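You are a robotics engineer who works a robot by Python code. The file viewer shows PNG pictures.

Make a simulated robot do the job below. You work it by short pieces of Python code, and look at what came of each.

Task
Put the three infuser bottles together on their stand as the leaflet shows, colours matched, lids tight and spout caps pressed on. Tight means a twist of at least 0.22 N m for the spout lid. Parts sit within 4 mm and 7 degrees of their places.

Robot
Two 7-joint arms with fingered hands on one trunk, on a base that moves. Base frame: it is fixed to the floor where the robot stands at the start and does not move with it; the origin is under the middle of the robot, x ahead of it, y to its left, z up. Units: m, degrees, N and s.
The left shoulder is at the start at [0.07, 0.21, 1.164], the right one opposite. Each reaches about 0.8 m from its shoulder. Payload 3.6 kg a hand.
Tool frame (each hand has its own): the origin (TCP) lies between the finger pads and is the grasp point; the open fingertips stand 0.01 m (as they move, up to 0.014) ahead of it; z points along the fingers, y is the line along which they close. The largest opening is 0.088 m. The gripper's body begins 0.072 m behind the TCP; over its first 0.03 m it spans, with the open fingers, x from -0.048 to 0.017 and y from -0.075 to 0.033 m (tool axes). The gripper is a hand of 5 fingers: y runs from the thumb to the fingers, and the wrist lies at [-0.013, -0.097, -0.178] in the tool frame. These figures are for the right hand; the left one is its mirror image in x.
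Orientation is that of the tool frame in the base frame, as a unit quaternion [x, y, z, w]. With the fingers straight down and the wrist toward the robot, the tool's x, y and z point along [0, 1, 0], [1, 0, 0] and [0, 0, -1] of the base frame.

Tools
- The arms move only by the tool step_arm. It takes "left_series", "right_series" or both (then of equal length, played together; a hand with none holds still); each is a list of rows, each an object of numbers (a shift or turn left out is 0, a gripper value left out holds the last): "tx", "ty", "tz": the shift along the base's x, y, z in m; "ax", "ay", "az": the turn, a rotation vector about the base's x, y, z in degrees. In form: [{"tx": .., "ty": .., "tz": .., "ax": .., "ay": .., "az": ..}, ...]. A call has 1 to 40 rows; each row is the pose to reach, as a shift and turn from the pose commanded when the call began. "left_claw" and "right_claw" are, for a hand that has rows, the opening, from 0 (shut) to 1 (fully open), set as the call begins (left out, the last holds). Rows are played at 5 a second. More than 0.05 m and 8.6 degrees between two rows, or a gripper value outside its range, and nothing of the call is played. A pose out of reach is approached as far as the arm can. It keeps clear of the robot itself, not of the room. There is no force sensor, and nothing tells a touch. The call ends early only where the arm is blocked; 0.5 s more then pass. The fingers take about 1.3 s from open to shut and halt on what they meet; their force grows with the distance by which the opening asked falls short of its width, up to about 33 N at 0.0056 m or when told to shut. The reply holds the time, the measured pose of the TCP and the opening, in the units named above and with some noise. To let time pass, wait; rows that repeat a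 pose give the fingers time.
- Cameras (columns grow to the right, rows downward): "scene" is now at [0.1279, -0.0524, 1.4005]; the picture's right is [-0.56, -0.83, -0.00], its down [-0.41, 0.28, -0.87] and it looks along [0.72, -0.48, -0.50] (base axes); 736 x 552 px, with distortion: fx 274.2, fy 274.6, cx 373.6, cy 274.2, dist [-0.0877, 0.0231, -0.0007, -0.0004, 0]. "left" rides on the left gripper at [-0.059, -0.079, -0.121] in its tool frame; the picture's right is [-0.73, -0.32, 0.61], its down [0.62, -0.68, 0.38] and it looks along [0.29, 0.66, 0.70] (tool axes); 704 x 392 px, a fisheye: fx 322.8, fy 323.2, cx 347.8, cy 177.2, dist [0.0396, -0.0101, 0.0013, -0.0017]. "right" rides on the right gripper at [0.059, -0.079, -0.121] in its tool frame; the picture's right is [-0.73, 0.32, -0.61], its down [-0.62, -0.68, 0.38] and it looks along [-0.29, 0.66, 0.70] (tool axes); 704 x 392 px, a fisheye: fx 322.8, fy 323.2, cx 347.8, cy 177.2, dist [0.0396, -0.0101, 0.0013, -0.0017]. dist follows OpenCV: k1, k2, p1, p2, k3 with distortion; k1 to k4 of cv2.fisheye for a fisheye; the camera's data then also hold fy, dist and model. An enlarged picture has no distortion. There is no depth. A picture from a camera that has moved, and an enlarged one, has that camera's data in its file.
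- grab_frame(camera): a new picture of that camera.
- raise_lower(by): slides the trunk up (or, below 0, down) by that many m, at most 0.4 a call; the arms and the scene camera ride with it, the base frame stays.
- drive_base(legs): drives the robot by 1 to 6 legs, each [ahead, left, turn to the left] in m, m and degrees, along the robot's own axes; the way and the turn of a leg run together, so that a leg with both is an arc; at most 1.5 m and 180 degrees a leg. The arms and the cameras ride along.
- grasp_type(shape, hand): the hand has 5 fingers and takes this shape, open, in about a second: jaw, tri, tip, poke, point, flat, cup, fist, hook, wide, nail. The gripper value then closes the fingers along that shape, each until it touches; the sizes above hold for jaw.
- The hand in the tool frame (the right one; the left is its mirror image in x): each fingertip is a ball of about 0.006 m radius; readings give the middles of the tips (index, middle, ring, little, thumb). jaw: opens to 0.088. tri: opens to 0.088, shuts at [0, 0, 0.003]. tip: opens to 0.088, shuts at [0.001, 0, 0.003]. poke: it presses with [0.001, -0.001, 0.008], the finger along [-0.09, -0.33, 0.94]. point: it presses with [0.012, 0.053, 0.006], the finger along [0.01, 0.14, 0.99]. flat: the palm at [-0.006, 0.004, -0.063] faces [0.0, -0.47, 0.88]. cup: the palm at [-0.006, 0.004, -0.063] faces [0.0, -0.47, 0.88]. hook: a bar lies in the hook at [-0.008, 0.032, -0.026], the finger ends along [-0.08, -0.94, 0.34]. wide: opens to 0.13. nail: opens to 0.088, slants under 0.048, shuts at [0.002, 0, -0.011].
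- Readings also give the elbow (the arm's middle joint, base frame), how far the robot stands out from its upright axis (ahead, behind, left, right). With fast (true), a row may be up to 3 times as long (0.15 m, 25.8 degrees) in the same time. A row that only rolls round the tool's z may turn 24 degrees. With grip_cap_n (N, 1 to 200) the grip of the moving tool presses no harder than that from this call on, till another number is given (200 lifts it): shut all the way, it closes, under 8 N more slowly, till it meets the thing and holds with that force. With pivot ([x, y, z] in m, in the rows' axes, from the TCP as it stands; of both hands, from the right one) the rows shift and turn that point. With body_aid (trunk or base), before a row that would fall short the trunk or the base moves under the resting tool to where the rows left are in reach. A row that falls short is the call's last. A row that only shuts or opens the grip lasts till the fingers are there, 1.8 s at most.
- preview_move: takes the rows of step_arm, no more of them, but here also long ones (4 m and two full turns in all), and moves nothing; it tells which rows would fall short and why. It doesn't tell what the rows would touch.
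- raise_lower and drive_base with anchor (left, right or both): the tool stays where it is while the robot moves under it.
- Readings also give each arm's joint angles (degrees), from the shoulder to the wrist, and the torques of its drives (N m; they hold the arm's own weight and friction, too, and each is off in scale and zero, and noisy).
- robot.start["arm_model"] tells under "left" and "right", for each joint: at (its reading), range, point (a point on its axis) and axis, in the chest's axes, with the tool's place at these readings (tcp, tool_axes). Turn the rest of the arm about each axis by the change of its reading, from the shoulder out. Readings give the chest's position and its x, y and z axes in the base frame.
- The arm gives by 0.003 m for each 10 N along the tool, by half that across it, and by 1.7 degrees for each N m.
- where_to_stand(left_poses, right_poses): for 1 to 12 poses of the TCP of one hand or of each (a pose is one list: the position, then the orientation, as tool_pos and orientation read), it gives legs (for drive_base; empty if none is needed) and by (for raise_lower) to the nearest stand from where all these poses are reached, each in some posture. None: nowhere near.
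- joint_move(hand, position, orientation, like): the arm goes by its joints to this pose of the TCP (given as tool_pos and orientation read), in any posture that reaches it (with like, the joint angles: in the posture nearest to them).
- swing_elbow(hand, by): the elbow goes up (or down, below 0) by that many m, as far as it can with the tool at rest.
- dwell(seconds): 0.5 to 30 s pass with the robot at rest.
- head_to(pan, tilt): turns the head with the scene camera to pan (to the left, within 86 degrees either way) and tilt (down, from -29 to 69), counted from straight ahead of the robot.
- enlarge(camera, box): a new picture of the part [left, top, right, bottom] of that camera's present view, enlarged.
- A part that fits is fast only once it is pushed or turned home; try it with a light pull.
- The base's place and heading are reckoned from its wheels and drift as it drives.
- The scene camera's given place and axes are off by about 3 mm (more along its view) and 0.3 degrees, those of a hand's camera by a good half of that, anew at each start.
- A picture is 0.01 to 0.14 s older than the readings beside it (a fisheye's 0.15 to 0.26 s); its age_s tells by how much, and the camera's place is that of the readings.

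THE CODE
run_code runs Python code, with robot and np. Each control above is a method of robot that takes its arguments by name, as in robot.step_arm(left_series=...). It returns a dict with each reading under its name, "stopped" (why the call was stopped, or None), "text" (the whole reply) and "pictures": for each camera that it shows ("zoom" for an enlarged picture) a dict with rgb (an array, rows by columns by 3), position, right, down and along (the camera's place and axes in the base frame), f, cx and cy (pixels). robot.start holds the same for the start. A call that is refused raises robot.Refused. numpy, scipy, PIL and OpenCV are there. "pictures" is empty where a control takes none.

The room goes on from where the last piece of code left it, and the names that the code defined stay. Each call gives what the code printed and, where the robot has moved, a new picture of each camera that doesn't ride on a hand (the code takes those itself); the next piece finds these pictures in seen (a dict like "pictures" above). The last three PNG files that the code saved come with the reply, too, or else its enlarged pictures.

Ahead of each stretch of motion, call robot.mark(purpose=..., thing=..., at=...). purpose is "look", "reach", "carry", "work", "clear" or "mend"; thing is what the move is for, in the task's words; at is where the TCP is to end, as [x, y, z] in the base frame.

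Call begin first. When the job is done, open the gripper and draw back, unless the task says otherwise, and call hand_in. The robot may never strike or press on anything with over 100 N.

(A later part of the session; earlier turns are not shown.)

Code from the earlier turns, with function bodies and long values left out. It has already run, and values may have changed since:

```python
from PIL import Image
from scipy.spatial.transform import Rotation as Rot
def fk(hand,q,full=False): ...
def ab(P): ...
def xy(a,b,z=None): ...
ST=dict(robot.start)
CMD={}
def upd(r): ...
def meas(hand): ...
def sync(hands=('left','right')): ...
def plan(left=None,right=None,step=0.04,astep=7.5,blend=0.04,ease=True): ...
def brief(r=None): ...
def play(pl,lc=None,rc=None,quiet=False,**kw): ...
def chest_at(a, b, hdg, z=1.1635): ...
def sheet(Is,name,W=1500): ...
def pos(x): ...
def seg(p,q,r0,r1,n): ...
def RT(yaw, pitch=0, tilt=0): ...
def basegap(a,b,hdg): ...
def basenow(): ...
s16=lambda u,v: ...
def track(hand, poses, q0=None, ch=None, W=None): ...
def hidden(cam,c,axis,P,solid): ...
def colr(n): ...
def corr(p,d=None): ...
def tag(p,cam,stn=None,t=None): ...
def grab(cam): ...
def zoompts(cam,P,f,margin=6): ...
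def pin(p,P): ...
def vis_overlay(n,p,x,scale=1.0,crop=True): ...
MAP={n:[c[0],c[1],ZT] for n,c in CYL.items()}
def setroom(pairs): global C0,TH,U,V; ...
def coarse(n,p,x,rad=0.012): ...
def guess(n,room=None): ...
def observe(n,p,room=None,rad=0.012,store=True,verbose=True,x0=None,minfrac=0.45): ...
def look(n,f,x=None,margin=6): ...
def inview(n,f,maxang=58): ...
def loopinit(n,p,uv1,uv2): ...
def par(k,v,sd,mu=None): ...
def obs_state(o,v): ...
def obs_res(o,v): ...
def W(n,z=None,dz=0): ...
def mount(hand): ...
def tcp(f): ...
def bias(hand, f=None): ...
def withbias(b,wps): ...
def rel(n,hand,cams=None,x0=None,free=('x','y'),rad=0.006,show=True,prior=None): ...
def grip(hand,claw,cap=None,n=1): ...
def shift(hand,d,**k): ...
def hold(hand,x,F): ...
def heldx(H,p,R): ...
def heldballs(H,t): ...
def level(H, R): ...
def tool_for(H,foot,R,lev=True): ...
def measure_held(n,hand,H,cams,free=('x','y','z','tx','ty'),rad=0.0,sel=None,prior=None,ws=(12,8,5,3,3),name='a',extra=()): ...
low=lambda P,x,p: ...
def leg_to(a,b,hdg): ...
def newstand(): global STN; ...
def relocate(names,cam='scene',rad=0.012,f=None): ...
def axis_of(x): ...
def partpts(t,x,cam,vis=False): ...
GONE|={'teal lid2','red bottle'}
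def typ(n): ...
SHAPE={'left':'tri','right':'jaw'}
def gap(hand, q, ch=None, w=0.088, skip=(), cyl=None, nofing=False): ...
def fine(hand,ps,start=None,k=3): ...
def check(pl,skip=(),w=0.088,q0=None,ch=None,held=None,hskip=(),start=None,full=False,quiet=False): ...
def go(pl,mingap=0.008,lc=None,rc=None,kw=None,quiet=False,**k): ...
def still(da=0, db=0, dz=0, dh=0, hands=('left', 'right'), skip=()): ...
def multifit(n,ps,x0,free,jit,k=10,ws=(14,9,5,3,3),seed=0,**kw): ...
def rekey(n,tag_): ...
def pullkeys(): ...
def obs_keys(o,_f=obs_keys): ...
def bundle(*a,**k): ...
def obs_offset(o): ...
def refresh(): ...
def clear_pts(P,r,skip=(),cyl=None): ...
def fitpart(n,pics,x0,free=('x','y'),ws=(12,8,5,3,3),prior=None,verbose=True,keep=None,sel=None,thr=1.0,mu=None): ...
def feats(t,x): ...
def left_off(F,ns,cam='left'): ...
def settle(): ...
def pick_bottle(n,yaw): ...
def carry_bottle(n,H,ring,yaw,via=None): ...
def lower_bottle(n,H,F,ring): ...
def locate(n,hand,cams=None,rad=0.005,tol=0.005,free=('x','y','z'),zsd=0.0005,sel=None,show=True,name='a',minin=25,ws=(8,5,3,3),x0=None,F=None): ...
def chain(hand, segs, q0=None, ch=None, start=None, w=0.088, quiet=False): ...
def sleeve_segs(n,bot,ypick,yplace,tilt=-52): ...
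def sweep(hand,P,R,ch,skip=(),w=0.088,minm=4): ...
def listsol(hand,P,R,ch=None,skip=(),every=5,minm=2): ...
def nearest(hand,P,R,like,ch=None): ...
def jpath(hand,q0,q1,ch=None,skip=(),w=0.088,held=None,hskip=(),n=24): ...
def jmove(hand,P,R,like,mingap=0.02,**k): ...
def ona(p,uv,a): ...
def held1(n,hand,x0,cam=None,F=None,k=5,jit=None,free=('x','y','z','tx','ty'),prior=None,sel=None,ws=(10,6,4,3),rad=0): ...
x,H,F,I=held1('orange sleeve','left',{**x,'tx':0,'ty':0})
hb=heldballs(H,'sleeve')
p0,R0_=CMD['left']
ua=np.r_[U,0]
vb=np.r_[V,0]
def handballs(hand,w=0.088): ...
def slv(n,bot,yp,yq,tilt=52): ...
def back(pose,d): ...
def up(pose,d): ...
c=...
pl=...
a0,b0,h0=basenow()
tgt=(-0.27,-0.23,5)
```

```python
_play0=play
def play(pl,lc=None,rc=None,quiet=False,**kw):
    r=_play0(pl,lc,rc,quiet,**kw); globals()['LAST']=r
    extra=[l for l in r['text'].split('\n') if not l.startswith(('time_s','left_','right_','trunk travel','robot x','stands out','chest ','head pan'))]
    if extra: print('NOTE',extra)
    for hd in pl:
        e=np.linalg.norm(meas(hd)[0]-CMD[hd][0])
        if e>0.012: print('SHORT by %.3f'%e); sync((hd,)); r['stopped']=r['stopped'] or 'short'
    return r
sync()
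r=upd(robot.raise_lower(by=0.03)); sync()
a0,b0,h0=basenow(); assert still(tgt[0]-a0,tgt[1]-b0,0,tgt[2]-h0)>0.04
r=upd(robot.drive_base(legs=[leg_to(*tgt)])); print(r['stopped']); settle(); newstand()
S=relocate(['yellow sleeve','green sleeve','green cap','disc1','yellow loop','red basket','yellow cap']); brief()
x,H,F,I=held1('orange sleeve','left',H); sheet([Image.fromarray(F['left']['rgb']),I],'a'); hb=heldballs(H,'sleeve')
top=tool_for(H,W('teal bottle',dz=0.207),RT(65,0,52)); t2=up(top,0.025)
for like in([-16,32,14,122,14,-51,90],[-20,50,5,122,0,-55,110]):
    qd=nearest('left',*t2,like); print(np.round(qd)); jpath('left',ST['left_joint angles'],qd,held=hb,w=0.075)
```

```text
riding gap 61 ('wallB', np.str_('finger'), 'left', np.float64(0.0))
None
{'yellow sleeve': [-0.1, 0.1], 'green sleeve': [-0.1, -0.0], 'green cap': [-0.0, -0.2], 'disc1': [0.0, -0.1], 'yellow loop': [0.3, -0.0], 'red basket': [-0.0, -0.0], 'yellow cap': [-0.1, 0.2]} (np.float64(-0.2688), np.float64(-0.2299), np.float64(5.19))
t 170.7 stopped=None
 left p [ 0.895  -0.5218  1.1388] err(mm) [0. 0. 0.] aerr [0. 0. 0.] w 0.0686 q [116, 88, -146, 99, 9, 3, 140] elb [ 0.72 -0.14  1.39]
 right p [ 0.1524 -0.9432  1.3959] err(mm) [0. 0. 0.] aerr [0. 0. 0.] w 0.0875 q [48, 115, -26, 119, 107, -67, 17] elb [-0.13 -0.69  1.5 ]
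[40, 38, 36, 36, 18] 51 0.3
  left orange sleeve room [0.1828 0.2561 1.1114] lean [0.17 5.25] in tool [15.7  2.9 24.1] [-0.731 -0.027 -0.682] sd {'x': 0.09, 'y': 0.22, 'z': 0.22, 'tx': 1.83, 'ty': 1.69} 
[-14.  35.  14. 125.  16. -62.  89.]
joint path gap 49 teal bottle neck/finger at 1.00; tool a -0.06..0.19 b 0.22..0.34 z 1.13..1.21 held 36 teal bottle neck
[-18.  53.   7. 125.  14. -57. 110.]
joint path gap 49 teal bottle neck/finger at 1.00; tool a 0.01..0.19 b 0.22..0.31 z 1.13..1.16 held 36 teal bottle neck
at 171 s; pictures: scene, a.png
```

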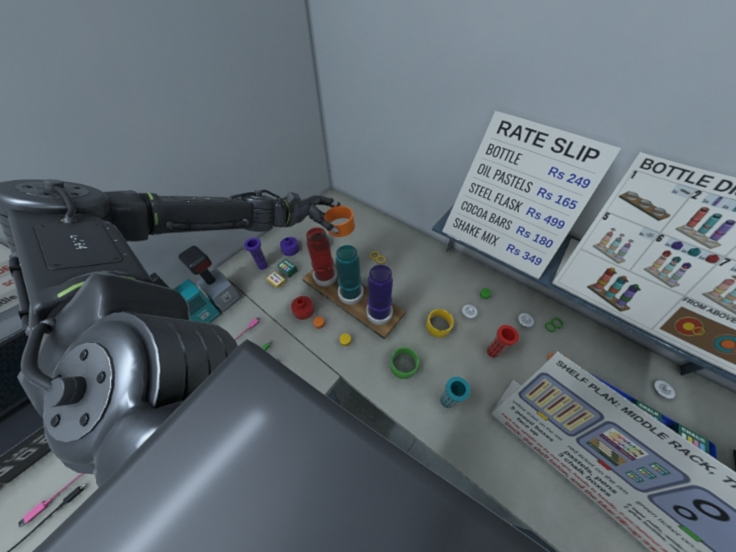

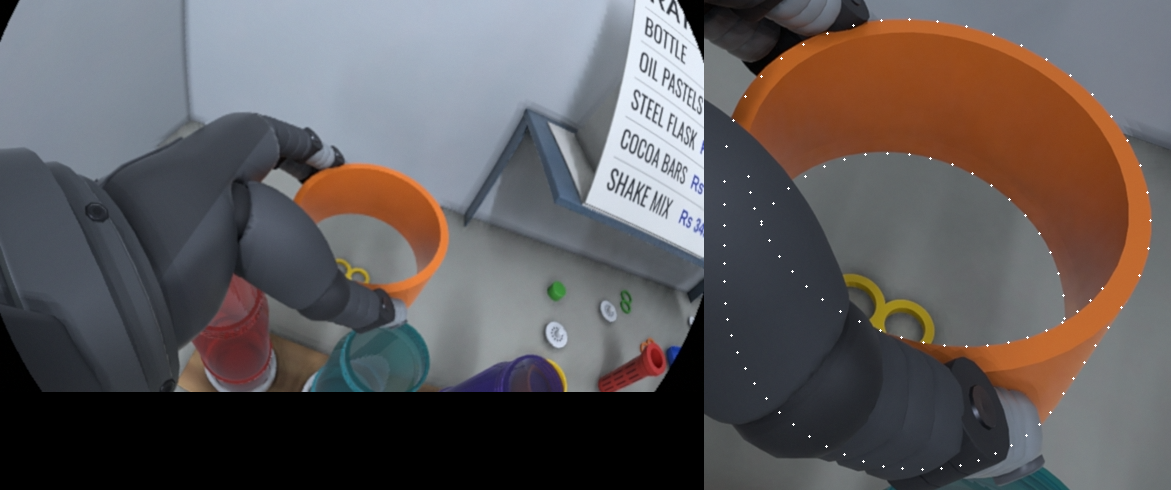

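```python
qd=nearest('left',*t2,[-17,48,8,125,14,-58,104]); print(np.round(qd)); end=tool_for(H,W('teal bottle',dz=0.074),RT(65,0,52))
Gy,Ry,hby,topy,endy,zy=slv('yellow sleeve','red bottle',55,65); Gg,Rg,hbg,topg,endg,zg=slv('green sleeve','purple bottle',60,60)
q,s,wst=chain('left',[('carry',[top],(),hb),('down',[end],(),None),
      ('to yellow',[up(back(end,0.01),0.01),up(back(top,0.01),0.02),(xy(-0.07,0.29,1.125),Ry),(xy(-0.13,0.30,1.0),Ry),(Gy,Ry)],('!teal bottle','!yellow sleeve'),None),
      ('carry',[up((Gy,Ry),0.13),(xy(-0.08,0.29,1.125),Ry),up(topy,0.015),topy],('!yellow sleeve',),hby),('down',[endy],('!red bottle',),None)],q0={'left':qd},start=t2,w=0.075)
assert wst['miss']<0.001
jmove('left',*up(top,0.012),qd,mingap=0.018,held=hb,w=0.075); settle()
F={c:grab(c) for c in('left','scene')}; Is=[Image.fromarray(F['left']['rgb'])]
for c in F:
    x,H_,_,I=held1('orange sleeve','left',H,c,F); Is.append(I)
    p_=look('teal bottle',F[c]); xb=multifit('teal bottle',[p_],guess('teal bottle'),('x','y'),dict(x=0.001,y=0.001),k=4,ws=(8,5,3),sel=lambda P,x,p:P[:,2]>0.9); print('   bottle',ab(pos(xb))); Is.append(vis_overlay('teal bottle',p_,xb))
sheet(Is,'a')
```

```text
[-17.  47.   9. 125.  15. -58. 104.]
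  carry    left rows 1 gap 26 mm teal bottle neck/finger row 0 | margin 20 j4 row 0 | miss 0.0000 | end q [-18, 45, 7, 122, 12, -55, 104] elbow [ 0.16 -0.23  1.19] | held gap 12 teal bottle neck row 0
  down     left rows 5 gap 2 mm teal bottle/finger row 2 | margin 23 j4 row 0 | miss 0.0000 | end q [-16, 33, -1, 101, -2, -34, 103] elbow [ 0.11 -0.23  1.14]
  to yellow left rows 18 gap 11 mm table/finger row 17 | margin 13 j6 row 9 | miss 0.0001 | end q [4, 4, -27, 70, -55, -28, 138] elbow [-0.04 -0.13  1.09]
  carry    left rows 17 gap 22 mm table/finger row 0 | margin 13 j6 row 6 | miss 0.0001 | end q [-25, 56, 16, 104, 27, -30, 100] elbow [ 0.2  -0.24  1.24] | held gap 12 red bottle neck row 16
  down     left rows 5 gap 42 mm teal bottle/thumb row 2 | margin 41 j4 row 0 | miss 0.0000 | end q [-13, 44, 1, 81, 19, -13, 95] elbow [ 0.16 -0.22  1.18]
joint path gap 37 teal bottle neck/finger at 1.00; tool a -0.01..0.19 b 0.22..0.32 z 1.11..1.16 held 23 teal bottle neck
t 174.8 stopped=None
 left p [ 0.8426 -0.5215  1.1131] err(mm) [ 0.6 -0.3 -1.4] aerr [-0.   0.4 -0.1] w 0.0680 q [-18, 45, 9, 124, 14, -56, 102] elb [ 0.61 -0.13  1.19]
 right p [ 0.1512 -0.9433  1.3969] err(mm) [-1.2 -0.1  1. ] aerr [0. 0. 0.] w 0.0875 q [48, 115, -26, 119, 107, -67, 17] elb [-0.14 -0.7   1.5 ]
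[35, 35, 35, 35, 13] 52 0.43
  left orange sleeve room [0.1422 0.2274 1.0893] lean [-0.81  5.64] in tool [12.7  2.8 24.6] [-0.662 -0.03  -0.749] sd {'x': 0.12, 'y': 0.1, 'z': 0.16, 'tx': 1.39, 'ty': 2.28} 
[34, 33, 29, 28] 58 0.83
   bottle [0.1444 0.2262 0.8675]
[62, 60, 60, 60, 59] 68 0.29
  scene orange sleeve room [0.1436 0.2276 1.0862] lean [-1.12  5.42] in tool [15.2  4.2 26.4] [-0.664 -0.036 -0.747] sd {'x': 0.48, 'y': 0.13, 'z': 0.49, 'tx': 2.37, 'ty': 2.97} 
[47, 47, 47, 47] 55 0.32
   bottle [0.1441 0.2259 0.8675]
at 175 s; pictures: scene, a.png
```

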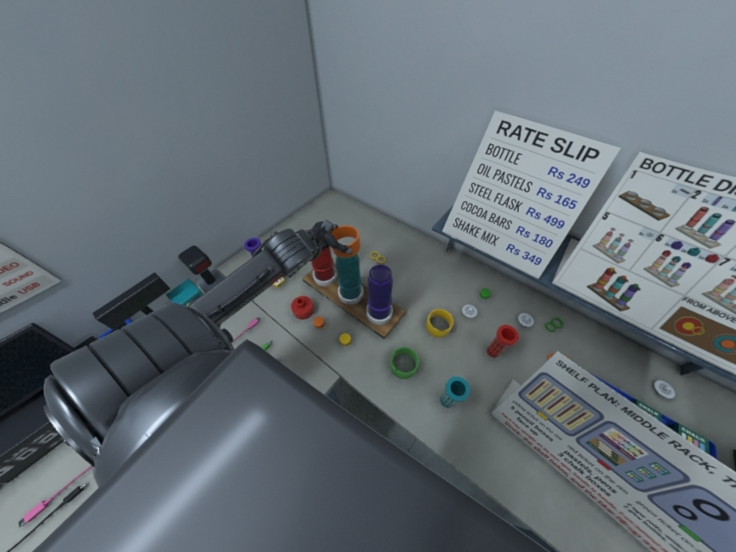

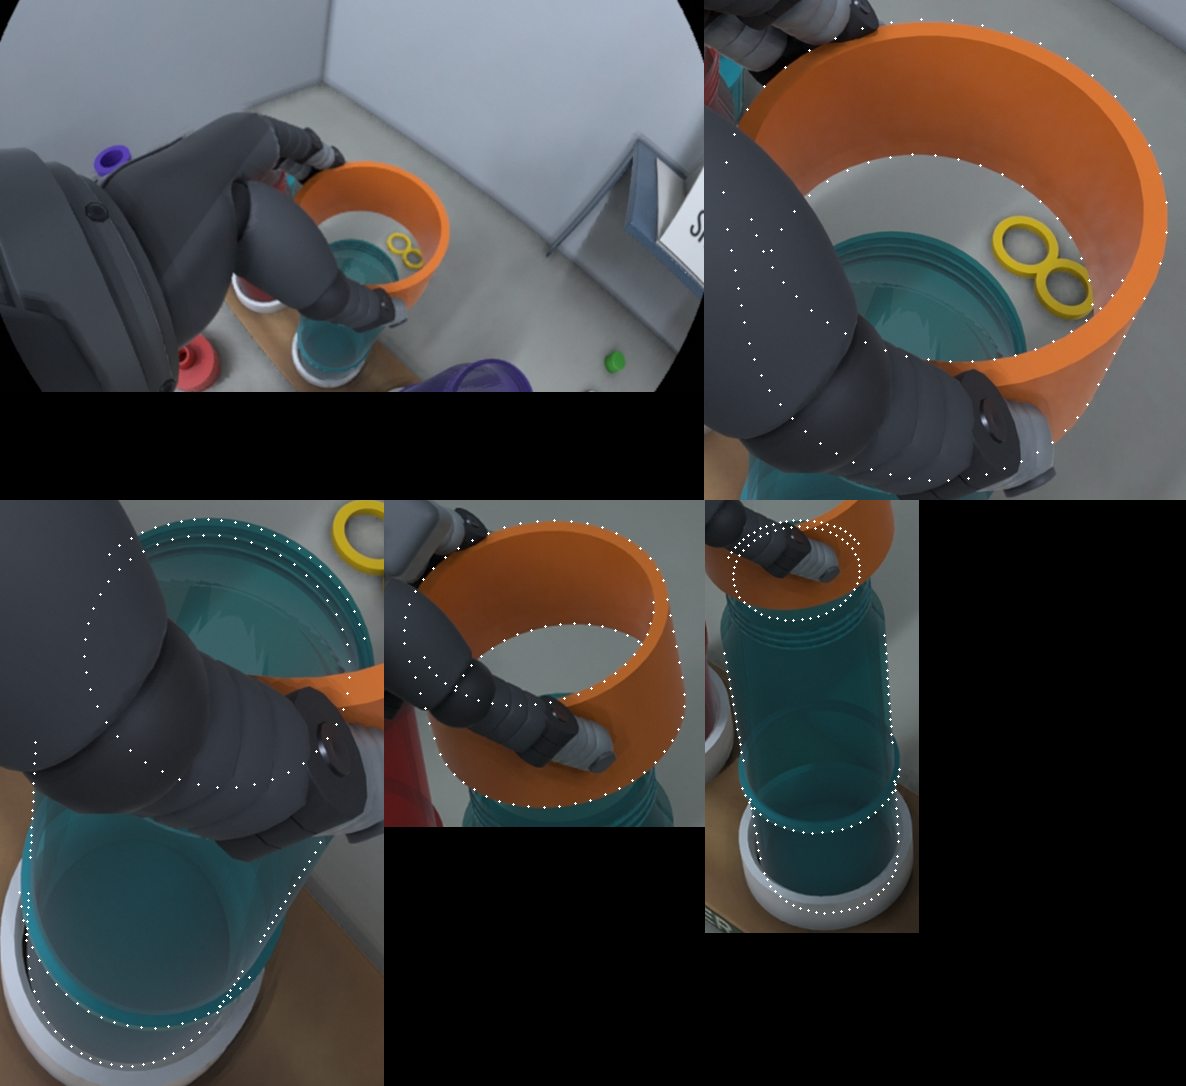

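```python
def mixH(Hs):
    H=dict(c=np.mean([h['c'] for h in Hs],0),ax=np.mean([h['ax'] for h in Hs],0)); H['ax']/=np.linalg.norm(H['ax'])
    if 'e' in Hs[0]: H['e']=np.mean([h['e'] for h in Hs],0); H['e']/=np.linalg.norm(H['e'])
    return H
H=mixH([dict(c=np.array([0.0127,0.0028,0.0246]),ax=np.array([-0.662,-0.03,-0.749])),H_]); T=xy(0.1442,0.226,MAP['ringT'][2])
b=bias('left',F['left']); R=tcp(F['left'])[1]
pl=plan(left=withbias(b,[tool_for(H,T+[0,0,0.205],R),tool_for(H,T+[0,0,0.183],R)]),step=0.01,astep=4,blend=0)
go(pl,skip=('teal bottle',),w=0.075,kw=dict(grip_cap_n=6),lc=0.0); settle()
def both(n,hand,H,tn,tsel=None,cams=('scene',),tk=3,tws=(6,4,3),tfree=('x','y'),hsel=None,prior=None,rad=0,tx0=None,name='a'):
    F={c:grab(c) for c in (hand,)+tuple(cams)}; Is=[Image.fromarray(F[hand]['rgb'])]; out={}
    for c in F:
        x,H_,_,I=held1(n,hand,H,c,F,sel=hsel,prior=prior,rad=rad); Is.append(I); g=tx0 or guess(tn)
        p_=look(tn,F[c],g); xb=multifit(tn,[p_],g,tfree,dict(x=0.001,y=0.001),k=tk,ws=tws,sel=tsel,prior={'z':0.001}); print('   ',tn,ab(pos(xb)),'sd',{k:round(float(v),2) for k,v in xb['_sd'].items()},'part minus target (a,b,z mm)',np.round((ab(pos(x))-ab(pos(xb)))*1000,1)); Is.append(vis_overlay(tn,p_,xb)); out[c]=(x,H_,xb)
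    for I in Is[1:]: I.thumbnail((480,480))
    sheet(Is,name); return out,F
o,F=both('orange sleeve','left',H,'teal bottle',lambda P,x,p:P[:,2]>0.9)
```

```text
left rows 6 gap 22 mm teal bottle neck/fold row 5 | margin 21 j4 row 0 | miss 0.0001 | end q [-15, 45, 3, 119, 11, -58, 101] elbow [ 0.16 -0.22  1.18]
t 176.9 stopped=None
 left p [ 0.8406 -0.5229  1.077 ] err(mm) [-2.1 -1.  -0.9] aerr [-0.   0.1 -0.1] w 0.0695 q [-15, 44, 4, 120, 11, -58, 100] elb [ 0.6  -0.15  1.18]
 right p [ 0.1512 -0.9434  1.3968] err(mm) [-1.2 -0.2  0.9] aerr [0. 0. 0.] w 0.0875 q [48, 115, -26, 119, 107, -67, 17] elb [-0.14 -0.7   1.5 ]
NOTE ["left joints allow a turn about the tool's z of: [340.0, -80.0]"]
[36, 36, 36, 36, 36] 37 0.16
  left orange sleeve room [0.1408 0.2254 1.0496] lean [ 0.47 -0.25] in tool [13.1  2.  24.3] [-0.665 -0.024 -0.747] sd {'x': 0.13, 'y': 0.12, 'z': 0.15, 'tx': 1.83, 'ty': 3.02} 
[34, 33, 24] 65 0.94
    teal bottle [0.1432 0.2269 0.8675] sd {'x': 0.05, 'y': 0.06} part minus target (a,b,z mm) [ -2.4  -1.5 182.2]
[53, 53, 53, 53, 53] 54 0.12
  scene orange sleeve room [0.1421 0.2246 1.0485] lean [ 0.67 -0.25] in tool [14.8  2.9 24.3] [-0.665 -0.021 -0.746] sd {'x': 0.42, 'y': 0.13, 'z': 0.46, 'tx': 2.69, 'ty': 3.28} 
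[61, 61, 61] 74 0.45
    teal bottle [0.144  0.226  0.8675] sd {'x': 0.08, 'y': 0.08} part minus target (a,b,z mm) [ -2.   -1.4 181. ]
at 177 s; pictures: scene, a.png
```

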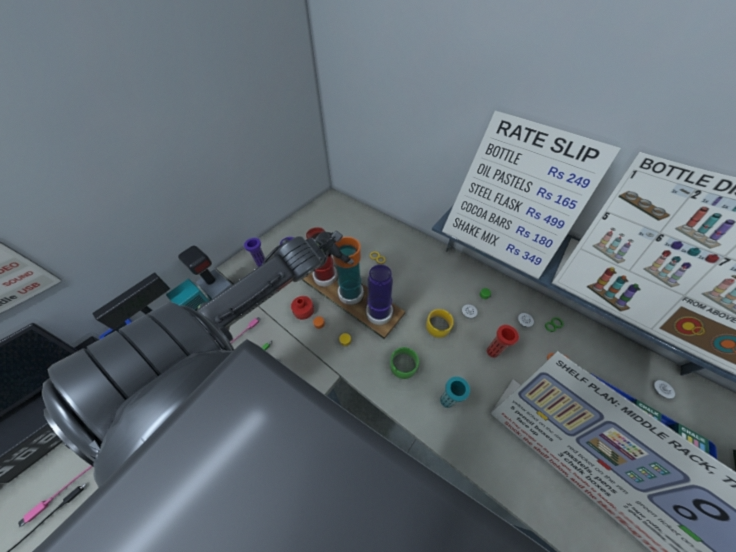

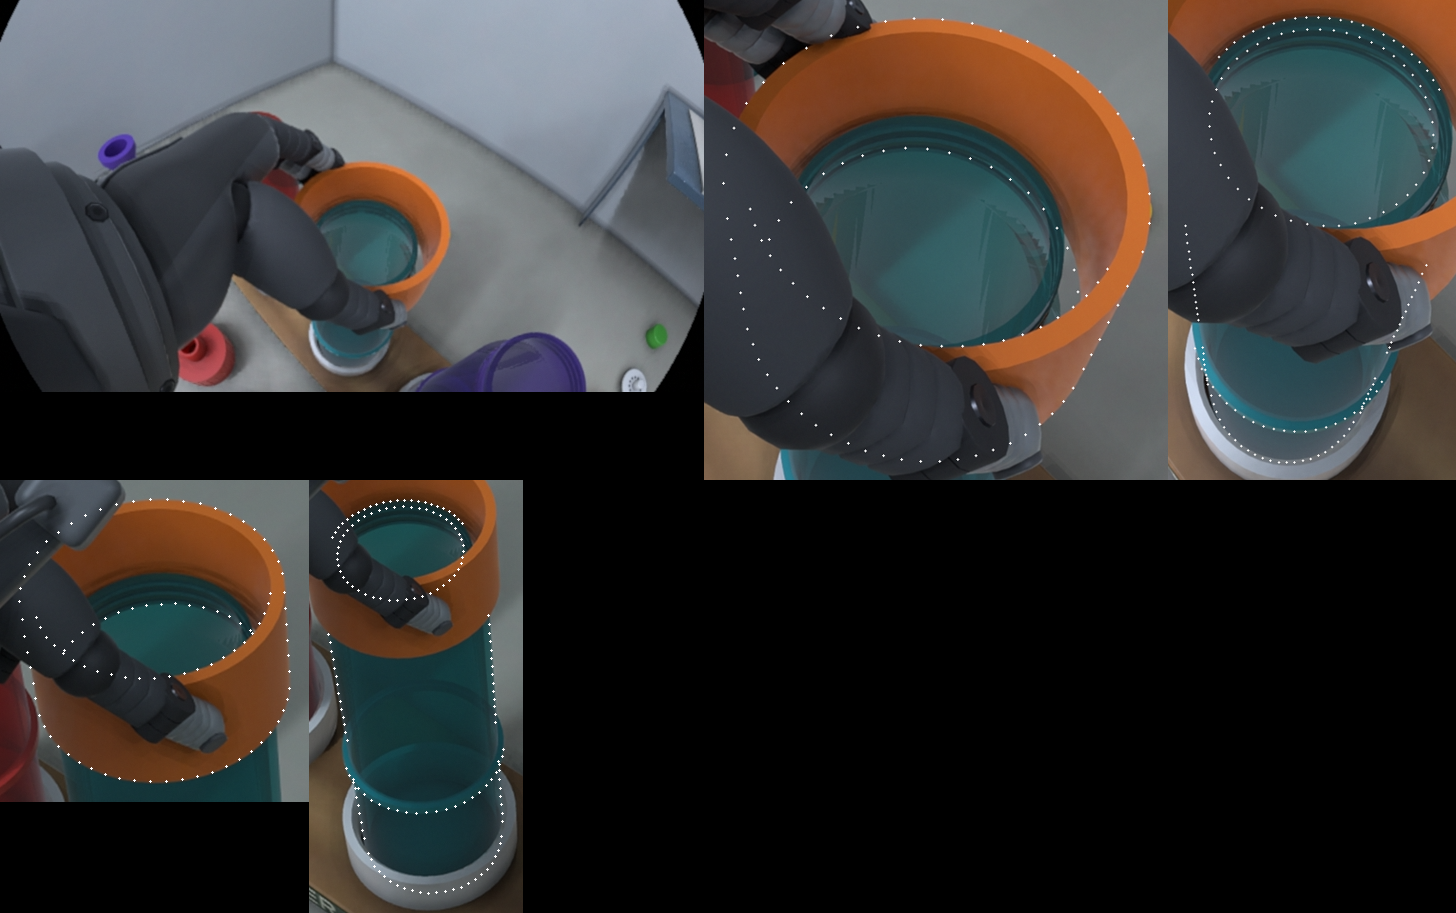

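```python
def relmove(hand,F,H,x,delta_list,lev=True):
    # poses that move the held part's foot by the given shifts, levelled
    b=bias(hand,F[hand]); p,R=tcp(F[hand]); foot=p+R.apply(H['c'])
    return withbias(b,[tool_for(H,foot+np.array(d),R,lev) for d in delta_list]),b
def offs(o,wts=None):
    d=[pos(v[2])-pos(v[0]) for v in o.values()]; return np.average(d,0,wts)
d=offs(o); H=mixH([v[1] for v in o.values()]); print(d)
wps,b=relmove('left',F,H,None,[[d[0],d[1],-0.006],[d[0],d[1],d[2]+0.0755]])
go(plan(left=wps,step=0.012,blend=0),skip=('teal bottle',),w=0.075,mingap=0.002); settle()
print('pushed back',np.round((b[0]-bias('left')[0])*1000,1))
o,F=both('orange sleeve','left',H,'teal bottle',lambda P,x,p:(P[:,2]>0.9)&((P[:,2]<0.94)|(P[:,2]>0.99)),tfree=('x','y'))
```

```text
[ 0.0026  0.     -0.1816]
left rows 11 gap 4 mm teal bottle/fold row 9 | margin 24 j6 row 0 | miss 0.0001 | end q [-14, 35, -2, 102, 0, -41, 101] elbow [ 0.12 -0.22  1.15]
t 180.2 stopped=None
 left p [ 0.8449 -0.521   0.9728] err(mm) [-0.2  0.7  1. ] aerr [ 0.2 -0.  -0. ] w 0.0702 q [-14, 35, -2, 102, 0, -41, 100] elb [ 0.57 -0.17  1.15]
 right p [ 0.151  -0.9434  1.3968] err(mm) [-1.4 -0.2  0.9] aerr [0. 0. 0.] w 0.0875 q [48, 115, -26, 119, 107, -67, 17] elb [-0.14 -0.69  1.5 ]
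NOTE ["left joints allow a turn about the tool's z of: [330.0, -50.0]"]
pushed back [2.  2.8 2. ]
[21, 21, 21, 20, 17] 21 0.16
  left orange sleeve room [0.1469 0.2266 0.9435] lean [-0.54 -1.22] in tool [14.   3.  26.2] [-0.679 -0.029 -0.734] sd {'x': 0.21, 'y': 0.27, 'z': 0.26, 'tx': 4.1, 'ty': 6.23} 
[23, 23, 23] 33 0.5
    teal bottle [0.1446 0.2259 0.8675] sd {'x': 0.11, 'y': 0.07} part minus target (a,b,z mm) [ 2.3  0.7 76. ]
[42, 42, 42, 42, 41] 43 0.14
  scene orange sleeve room [0.1457 0.2251 0.9442] lean [-0.19 -1.6 ] in tool [14.2  1.2 25.1] [-0.684 -0.025 -0.729] sd {'x': 0.58, 'y': 0.14, 'z': 0.91, 'tx': 4.36, 'ty': 4.41} 
[54, 54, 53] 78 0.48
    teal bottle [0.1445 0.2261 0.8675] sd {'x': 0.07, 'y': 0.08} part minus target (a,b,z mm) [ 1.2 -1.  76.7]
at 181 s; pictures: scene, a.png
```

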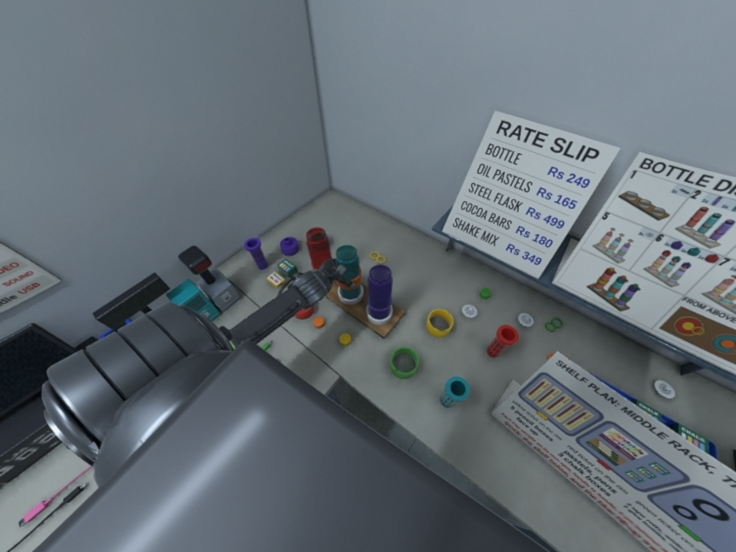

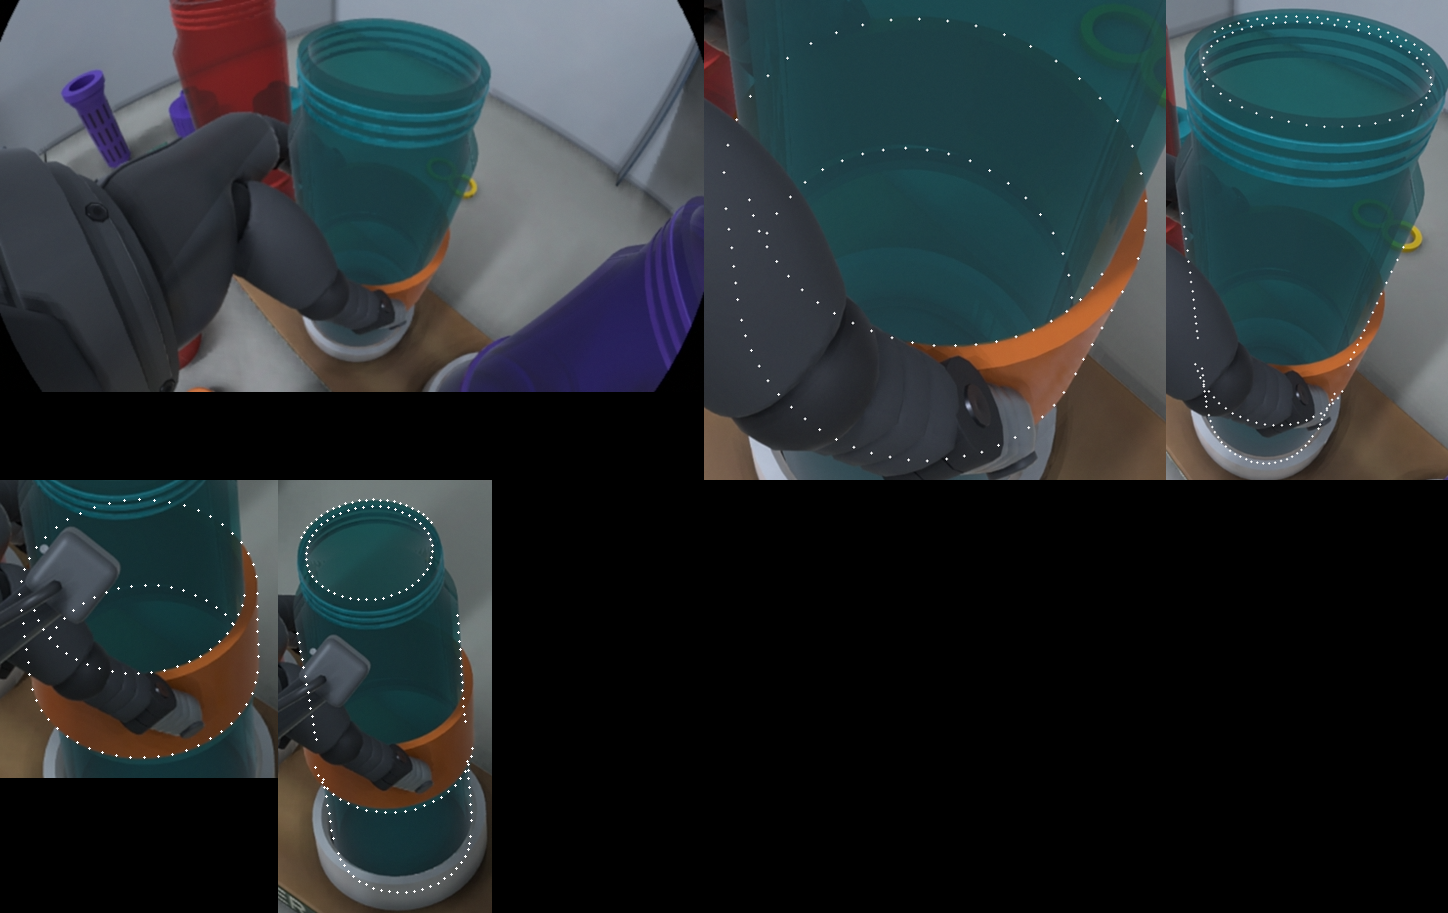

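```python
import inspect,time
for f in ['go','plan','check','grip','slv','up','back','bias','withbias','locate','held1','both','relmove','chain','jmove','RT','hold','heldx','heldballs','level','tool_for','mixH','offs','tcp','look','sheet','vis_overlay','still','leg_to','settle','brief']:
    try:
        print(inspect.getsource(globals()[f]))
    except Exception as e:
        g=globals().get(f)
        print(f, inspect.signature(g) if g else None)
print(brief())
```

```text
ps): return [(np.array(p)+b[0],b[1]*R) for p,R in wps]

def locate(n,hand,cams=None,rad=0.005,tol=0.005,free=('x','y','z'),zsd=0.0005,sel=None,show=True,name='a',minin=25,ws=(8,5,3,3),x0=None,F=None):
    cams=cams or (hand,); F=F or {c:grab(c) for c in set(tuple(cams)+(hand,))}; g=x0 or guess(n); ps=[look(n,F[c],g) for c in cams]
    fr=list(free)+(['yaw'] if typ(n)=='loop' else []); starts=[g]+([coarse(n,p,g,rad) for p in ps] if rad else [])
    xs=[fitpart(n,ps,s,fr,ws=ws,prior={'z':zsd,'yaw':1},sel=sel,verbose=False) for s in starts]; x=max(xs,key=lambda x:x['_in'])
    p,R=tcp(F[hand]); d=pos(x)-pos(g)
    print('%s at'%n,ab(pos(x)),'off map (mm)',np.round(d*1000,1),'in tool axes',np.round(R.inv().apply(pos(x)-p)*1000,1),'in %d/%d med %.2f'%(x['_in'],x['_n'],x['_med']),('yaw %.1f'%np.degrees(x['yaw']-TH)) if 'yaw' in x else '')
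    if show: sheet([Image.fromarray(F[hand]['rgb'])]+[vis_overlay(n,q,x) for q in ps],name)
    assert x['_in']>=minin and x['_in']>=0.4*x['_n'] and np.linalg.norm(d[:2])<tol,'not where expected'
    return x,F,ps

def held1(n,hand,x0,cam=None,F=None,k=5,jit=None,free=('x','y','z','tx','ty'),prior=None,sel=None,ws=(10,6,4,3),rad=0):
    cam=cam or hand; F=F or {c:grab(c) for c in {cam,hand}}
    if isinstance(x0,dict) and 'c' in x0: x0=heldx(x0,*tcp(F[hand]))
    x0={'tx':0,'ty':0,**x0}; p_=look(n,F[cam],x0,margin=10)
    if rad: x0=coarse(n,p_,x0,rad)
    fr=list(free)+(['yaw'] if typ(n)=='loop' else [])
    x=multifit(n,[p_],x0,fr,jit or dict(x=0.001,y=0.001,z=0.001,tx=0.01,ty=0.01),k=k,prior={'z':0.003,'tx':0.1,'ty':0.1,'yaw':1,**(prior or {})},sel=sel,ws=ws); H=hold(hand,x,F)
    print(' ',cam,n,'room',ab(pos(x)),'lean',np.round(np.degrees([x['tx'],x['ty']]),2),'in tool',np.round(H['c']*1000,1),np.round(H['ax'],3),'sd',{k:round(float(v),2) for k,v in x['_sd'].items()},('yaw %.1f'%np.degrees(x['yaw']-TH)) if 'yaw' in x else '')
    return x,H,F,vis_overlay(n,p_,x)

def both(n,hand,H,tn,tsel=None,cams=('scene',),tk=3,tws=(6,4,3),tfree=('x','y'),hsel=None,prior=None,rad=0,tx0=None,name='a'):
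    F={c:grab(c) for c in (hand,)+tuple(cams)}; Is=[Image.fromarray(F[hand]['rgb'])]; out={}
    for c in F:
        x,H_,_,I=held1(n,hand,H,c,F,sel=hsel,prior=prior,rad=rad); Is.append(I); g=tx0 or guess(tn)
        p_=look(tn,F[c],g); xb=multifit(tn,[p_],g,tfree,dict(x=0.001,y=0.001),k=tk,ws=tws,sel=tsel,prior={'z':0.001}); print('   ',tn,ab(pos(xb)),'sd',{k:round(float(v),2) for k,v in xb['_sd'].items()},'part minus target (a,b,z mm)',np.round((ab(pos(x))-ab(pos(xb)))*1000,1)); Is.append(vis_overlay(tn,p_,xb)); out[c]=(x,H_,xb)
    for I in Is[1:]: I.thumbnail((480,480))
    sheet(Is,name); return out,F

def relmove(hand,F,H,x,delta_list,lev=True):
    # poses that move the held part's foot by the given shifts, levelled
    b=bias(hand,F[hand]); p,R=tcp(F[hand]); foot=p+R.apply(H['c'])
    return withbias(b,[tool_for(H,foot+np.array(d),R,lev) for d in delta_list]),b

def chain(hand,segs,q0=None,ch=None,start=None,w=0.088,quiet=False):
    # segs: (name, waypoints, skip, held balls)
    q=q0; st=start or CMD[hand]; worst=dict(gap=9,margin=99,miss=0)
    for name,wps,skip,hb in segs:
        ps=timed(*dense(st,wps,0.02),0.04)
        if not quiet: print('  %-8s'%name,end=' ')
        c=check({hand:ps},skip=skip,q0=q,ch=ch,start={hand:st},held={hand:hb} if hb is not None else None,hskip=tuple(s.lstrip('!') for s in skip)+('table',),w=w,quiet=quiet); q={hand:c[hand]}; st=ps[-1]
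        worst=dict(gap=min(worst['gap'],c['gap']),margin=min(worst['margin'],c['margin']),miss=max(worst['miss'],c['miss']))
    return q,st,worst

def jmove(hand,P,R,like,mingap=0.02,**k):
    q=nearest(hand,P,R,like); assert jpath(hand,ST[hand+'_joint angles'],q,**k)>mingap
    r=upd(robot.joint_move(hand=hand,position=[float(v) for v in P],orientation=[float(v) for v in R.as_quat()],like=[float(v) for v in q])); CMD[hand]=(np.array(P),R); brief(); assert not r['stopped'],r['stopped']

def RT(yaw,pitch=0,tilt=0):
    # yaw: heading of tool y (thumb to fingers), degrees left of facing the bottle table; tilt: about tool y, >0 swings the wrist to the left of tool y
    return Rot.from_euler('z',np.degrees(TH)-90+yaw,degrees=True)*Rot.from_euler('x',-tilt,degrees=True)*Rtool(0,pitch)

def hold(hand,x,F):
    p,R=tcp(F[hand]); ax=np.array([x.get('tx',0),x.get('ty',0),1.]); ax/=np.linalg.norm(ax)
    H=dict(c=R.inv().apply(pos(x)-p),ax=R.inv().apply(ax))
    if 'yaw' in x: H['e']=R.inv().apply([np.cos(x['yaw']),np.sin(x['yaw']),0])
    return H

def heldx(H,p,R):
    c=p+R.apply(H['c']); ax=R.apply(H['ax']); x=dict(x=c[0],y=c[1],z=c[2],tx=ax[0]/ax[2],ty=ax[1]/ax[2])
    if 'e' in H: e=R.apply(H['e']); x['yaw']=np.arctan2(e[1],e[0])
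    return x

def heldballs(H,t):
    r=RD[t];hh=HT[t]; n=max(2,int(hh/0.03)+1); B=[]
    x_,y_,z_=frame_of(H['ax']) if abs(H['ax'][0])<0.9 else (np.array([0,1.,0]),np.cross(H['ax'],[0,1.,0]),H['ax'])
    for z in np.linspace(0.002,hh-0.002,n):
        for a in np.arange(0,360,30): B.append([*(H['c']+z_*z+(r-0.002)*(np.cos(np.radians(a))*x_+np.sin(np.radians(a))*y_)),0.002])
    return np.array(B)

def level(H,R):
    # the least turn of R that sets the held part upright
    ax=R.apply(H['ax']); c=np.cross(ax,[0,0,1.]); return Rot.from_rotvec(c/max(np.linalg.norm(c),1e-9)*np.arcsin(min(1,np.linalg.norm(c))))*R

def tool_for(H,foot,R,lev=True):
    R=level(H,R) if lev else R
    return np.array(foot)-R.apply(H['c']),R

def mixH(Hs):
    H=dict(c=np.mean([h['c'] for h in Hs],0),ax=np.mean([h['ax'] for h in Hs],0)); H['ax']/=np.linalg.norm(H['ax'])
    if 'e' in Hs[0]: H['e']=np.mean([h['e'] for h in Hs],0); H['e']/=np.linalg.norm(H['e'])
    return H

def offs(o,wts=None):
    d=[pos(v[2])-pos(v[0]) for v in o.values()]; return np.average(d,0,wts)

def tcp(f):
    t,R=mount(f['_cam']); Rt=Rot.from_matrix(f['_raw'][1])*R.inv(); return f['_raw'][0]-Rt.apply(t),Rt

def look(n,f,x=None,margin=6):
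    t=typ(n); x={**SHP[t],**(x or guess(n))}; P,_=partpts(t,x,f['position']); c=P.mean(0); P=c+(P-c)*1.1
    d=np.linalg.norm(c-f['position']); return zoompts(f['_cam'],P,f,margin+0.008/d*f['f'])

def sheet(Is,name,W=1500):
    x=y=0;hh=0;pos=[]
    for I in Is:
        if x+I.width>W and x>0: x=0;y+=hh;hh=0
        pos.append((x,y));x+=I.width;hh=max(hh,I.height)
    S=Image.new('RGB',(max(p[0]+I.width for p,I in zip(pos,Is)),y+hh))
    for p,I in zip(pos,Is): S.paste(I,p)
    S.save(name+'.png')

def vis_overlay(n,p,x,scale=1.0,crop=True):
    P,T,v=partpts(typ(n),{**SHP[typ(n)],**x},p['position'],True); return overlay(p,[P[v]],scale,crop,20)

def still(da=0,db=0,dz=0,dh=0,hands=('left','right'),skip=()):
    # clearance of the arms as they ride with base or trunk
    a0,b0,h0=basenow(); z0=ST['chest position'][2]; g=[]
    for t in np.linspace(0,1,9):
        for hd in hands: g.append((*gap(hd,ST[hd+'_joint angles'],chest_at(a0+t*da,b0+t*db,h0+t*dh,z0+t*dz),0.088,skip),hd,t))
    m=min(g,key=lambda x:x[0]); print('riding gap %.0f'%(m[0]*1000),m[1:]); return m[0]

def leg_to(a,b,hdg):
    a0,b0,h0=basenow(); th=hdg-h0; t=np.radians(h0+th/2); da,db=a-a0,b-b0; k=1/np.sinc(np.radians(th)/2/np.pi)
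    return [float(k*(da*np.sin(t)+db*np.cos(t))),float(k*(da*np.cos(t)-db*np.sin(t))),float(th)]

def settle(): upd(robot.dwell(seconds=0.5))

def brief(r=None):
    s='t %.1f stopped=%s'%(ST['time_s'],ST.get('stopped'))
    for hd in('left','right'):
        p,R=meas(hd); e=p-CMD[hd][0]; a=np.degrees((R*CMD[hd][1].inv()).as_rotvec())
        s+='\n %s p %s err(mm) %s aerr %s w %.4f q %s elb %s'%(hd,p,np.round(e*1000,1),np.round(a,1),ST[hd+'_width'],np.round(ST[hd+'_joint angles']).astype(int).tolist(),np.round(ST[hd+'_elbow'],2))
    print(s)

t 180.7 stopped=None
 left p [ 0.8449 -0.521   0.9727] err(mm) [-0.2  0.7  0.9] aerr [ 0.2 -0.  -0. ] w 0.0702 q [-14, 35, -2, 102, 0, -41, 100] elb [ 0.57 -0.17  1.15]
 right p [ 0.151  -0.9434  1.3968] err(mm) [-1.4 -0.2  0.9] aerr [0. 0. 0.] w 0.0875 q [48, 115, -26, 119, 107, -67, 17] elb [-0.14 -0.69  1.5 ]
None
at 181 s; pictures: none, as the robot has not moved
```

```python
end=CMD['left']
Gy,Ry,hby,topy,endy,zhy=slv('yellow sleeve','red bottle',55,65)
top=up(end,0.131)
MAP['orange sleeve']=[MAP['teal bottle'][0],MAP['teal bottle'][1],MAP['teal bottle'][2]+0.0745]; GONE.discard('orange sleeve'); refresh()
hov=up(back((Gy,Ry),0.012),0.05)
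wps=[up(back(end,0.01),0.01),up(back(top,0.01),0.02),(xy(-0.07,0.29,1.125),Ry),(xy(-0.13,0.30,1.0),Ry),hov]
pl=plan(left=wps,blend=0.025)
print(len(pl['left']))
check(pl,skip=('teal bottle','teal bottle rib','teal bottle neck','orange sleeve'),w=0.088)
check({'left':pl['left'][1:]},skip=(),w=0.088,start={'left':pl['left'][0]})
print(ab(hov[0]),ab(Gy))
```

```text
17
left rows 17 gap 8 mm teal bottle/fold row 0 | margin 13 j6 row 8 | miss 0.0001 | end q [1, 9, -28, 86, -41, -36, 125] elbow [-0.01 -0.15  1.09]
left rows 16 gap 8 mm red bottle/finger row 0 | margin 13 j6 row 7 | miss 0.0001 | end q [1, 9, -28, 86, -41, -36, 125] elbow [-0.01 -0.15  1.09]
[-0.1245  0.2906  0.9259] [-0.1313  0.3004  0.8759]
at 181 s; pictures: none, as the robot has not moved
```

```python
robot.mark(purpose='clear',thing='orange sleeve',at=[float(v) for v in top[0]])
grip('left',1.0)
robot.mark(purpose='reach',thing='yellow sleeve',at=[float(v) for v in Gy])
go(pl,mingap=0.006,skip=('teal bottle','teal bottle rib','teal bottle neck','orange sleeve'))
settle()
x,F,ps=locate('yellow sleeve','left',cams=('left','scene'),minin=15)
S=grab('scene')
p_=look('orange sleeve',S); xo=multifit('orange sleeve',[p_],guess('orange sleeve'),('x','y','z'),dict(x=0.001,y=0.001,z=0.001),k=3,ws=(6,4,3),prior={'z':0.003}); print(ab(pos(xo)),xo['_sd'])
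vis_overlay('orange sleeve',p_,xo).save('b.png')
```

```text
t 182.5 width 0.0855 tips [[-0.0072, 0.0493, 0.0018], [0.0081, 0.0501, 0.0041], [0.0211, -0.006, -0.0461], [0.0299, -0.0076, -0.0527], [-0.0001, -0.0503, 0.0015]] torq [4.44, 7.09, 4.15, 6.11, -0.32, 0.48, -0.03] None
left rows 17 gap 8 mm teal bottle/fold row 0 | margin 13 j6 row 8 | miss 0.0001 | end q [1, 9, -28, 86, -41, -36, 125] elbow [-0.01 -0.15  1.09]
t 187.2 stopped=None
 left p [ 0.6588 -0.7334  0.926 ] err(mm) [-0.5 -1.3  0.1] aerr [ 0.2 -0.1  0.2] w 0.0852 q [2, 12, -31, 86, -41, -38, 128] elb [ 0.51 -0.3   1.09]
 right p [ 0.1507 -0.9442  1.3966] err(mm) [-1.7 -1.   0.7] aerr [0. 0. 0.] w 0.0875 q [48, 115, -26, 119, 107, -67, 17] elb [-0.14 -0.7   1.5 ]
NOTE ["left joints allow a turn about the tool's z of: [210.0, -80.0]"]
yellow sleeve at [-0.1357  0.3059  0.8502] off map (mm) [-0.4  0.   0.3] in tool axes [47.8  0.2 61.2] in 73/110 med 0.54 
[62, 62, 61] 63 0.31
[0.1443 0.2255 0.9418] {'x': np.float64(0.4938170427891824), 'y': np.float64(0.08397306456593329), 'z': np.float64(0.6928795128289106)}
at 188 s; pictures: scene, a.png, b.png
```

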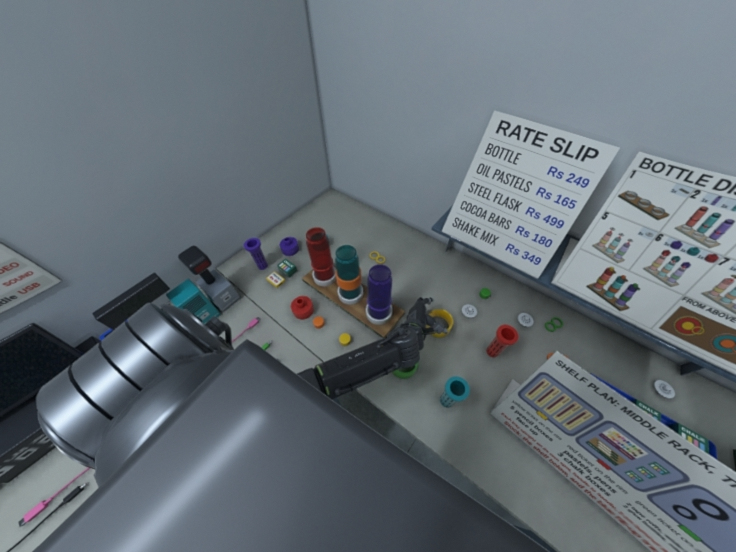

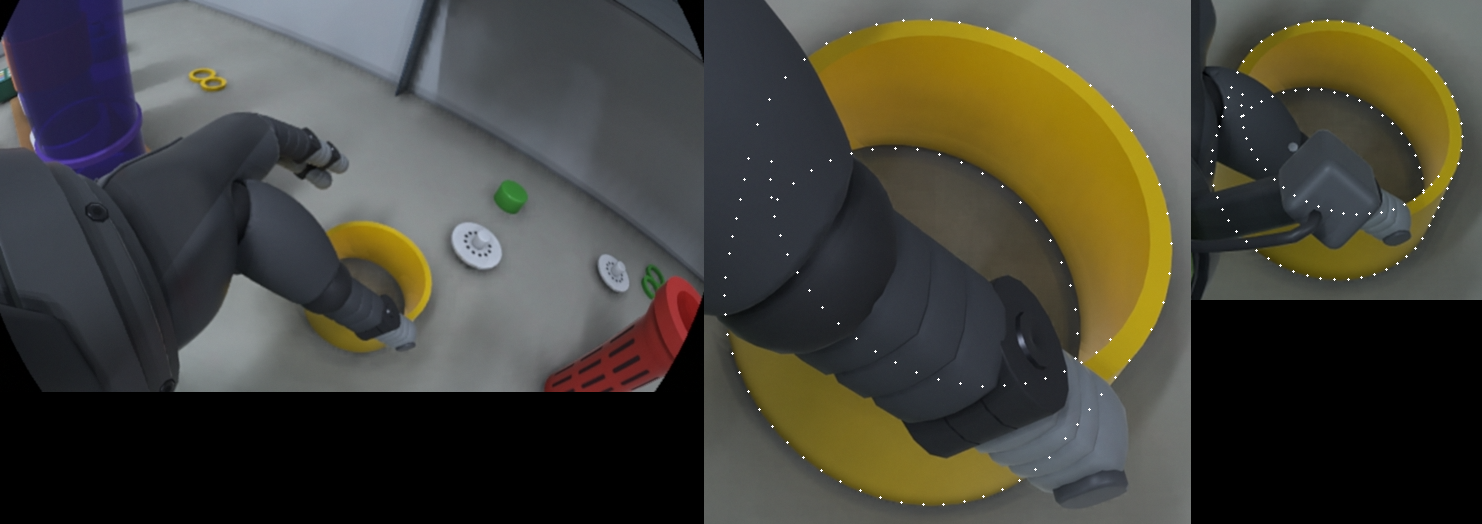

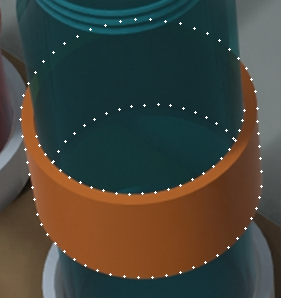

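```python
MAP['yellow sleeve'][:2]=list(ab(pos(x))[:2]); refresh()
Gy,Ry,hby,topy,endy,zhy=slv('yellow sleeve','red bottle',55,65)
b=bias('left',F['left']); print(b[0]*1000,np.degrees(b[1].as_rotvec()))
pl=plan(left=withbias(b,[up(back((Gy,Ry),0.004),0.025),(Gy,Ry)]),step=0.02,blend=0.01)
go(pl,mingap=0.001,skip=('yellow sleeve',))
grip('left',0.0,cap=6)
x2,H,F2,I=held1('yellow sleeve','left',x); xs,Hs,_,I2=held1('yellow sleeve','left',x,'scene')
sheet([Image.fromarray(F2['left']['rgb']),I,I2],'a')
```

```text
[0.7118 0.4565 0.2317] [-0.2273  0.0325 -0.2577]
left rows 3 gap 2 mm yellow sleeve/fold row 2 | margin 29 j2 row 2 | miss 0.0000 | end q [5, 6, -29, 69, -55, -29, 140] elbow [-0.03 -0.13  1.1 ]
t 188.8 stopped=None
 left p [ 0.66   -0.7421  0.8764] err(mm) [0.5 1.6 0.3] aerr [-0.  -0.  -0.1] w 0.0852 q [6, 8, -32, 70, -54, -31, 143] elb [ 0.51 -0.33  1.1 ]
 right p [ 0.1506 -0.9441  1.3967] err(mm) [-1.8 -0.9  0.8] aerr [0. 0. 0.] w 0.0875 q [48, 115, -26, 119, 107, -67, 17] elb [-0.14 -0.69  1.5 ]
NOTE ["left joints allow a turn about the tool's z of: [30.0, -150.0]"]
t 190.1 width 0.0683 tips [[-0.0069, 0.0388, 0.0036], [0.0078, 0.036, 0.0032], [0.0211, -0.006, -0.0461], [0.0299, -0.0076, -0.0527], [0.0001, -0.0452, 0.0019]] torq [7.65, -1.05, 1.15, 6.84, -0.42, 0.15, 0.06] None
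[40, 38, 37, 34, 33] 58 0.47
  left yellow sleeve room [-0.1377  0.3048  0.8493] lean [-0.28  0.54] in tool [15.2 -2.5 22.3] [-0.783 -0.006 -0.622] sd {'x': 0.09, 'y': 0.09, 'z': 0.13, 'tx': 1.55, 'ty': 1.74} 
[70, 66, 65, 65, 65] 71 0.34
  scene yellow sleeve room [-0.1375  0.3055  0.8484] lean [-0.54  0.84] in tool [15.7 -2.  23.2] [-0.78  -0.011 -0.626] sd {'x': 0.3, 'y': 0.31, 'z': 0.67, 'tx': 2.23, 'ty': 2.46}
at 190 s; pictures: scene, a.png
```

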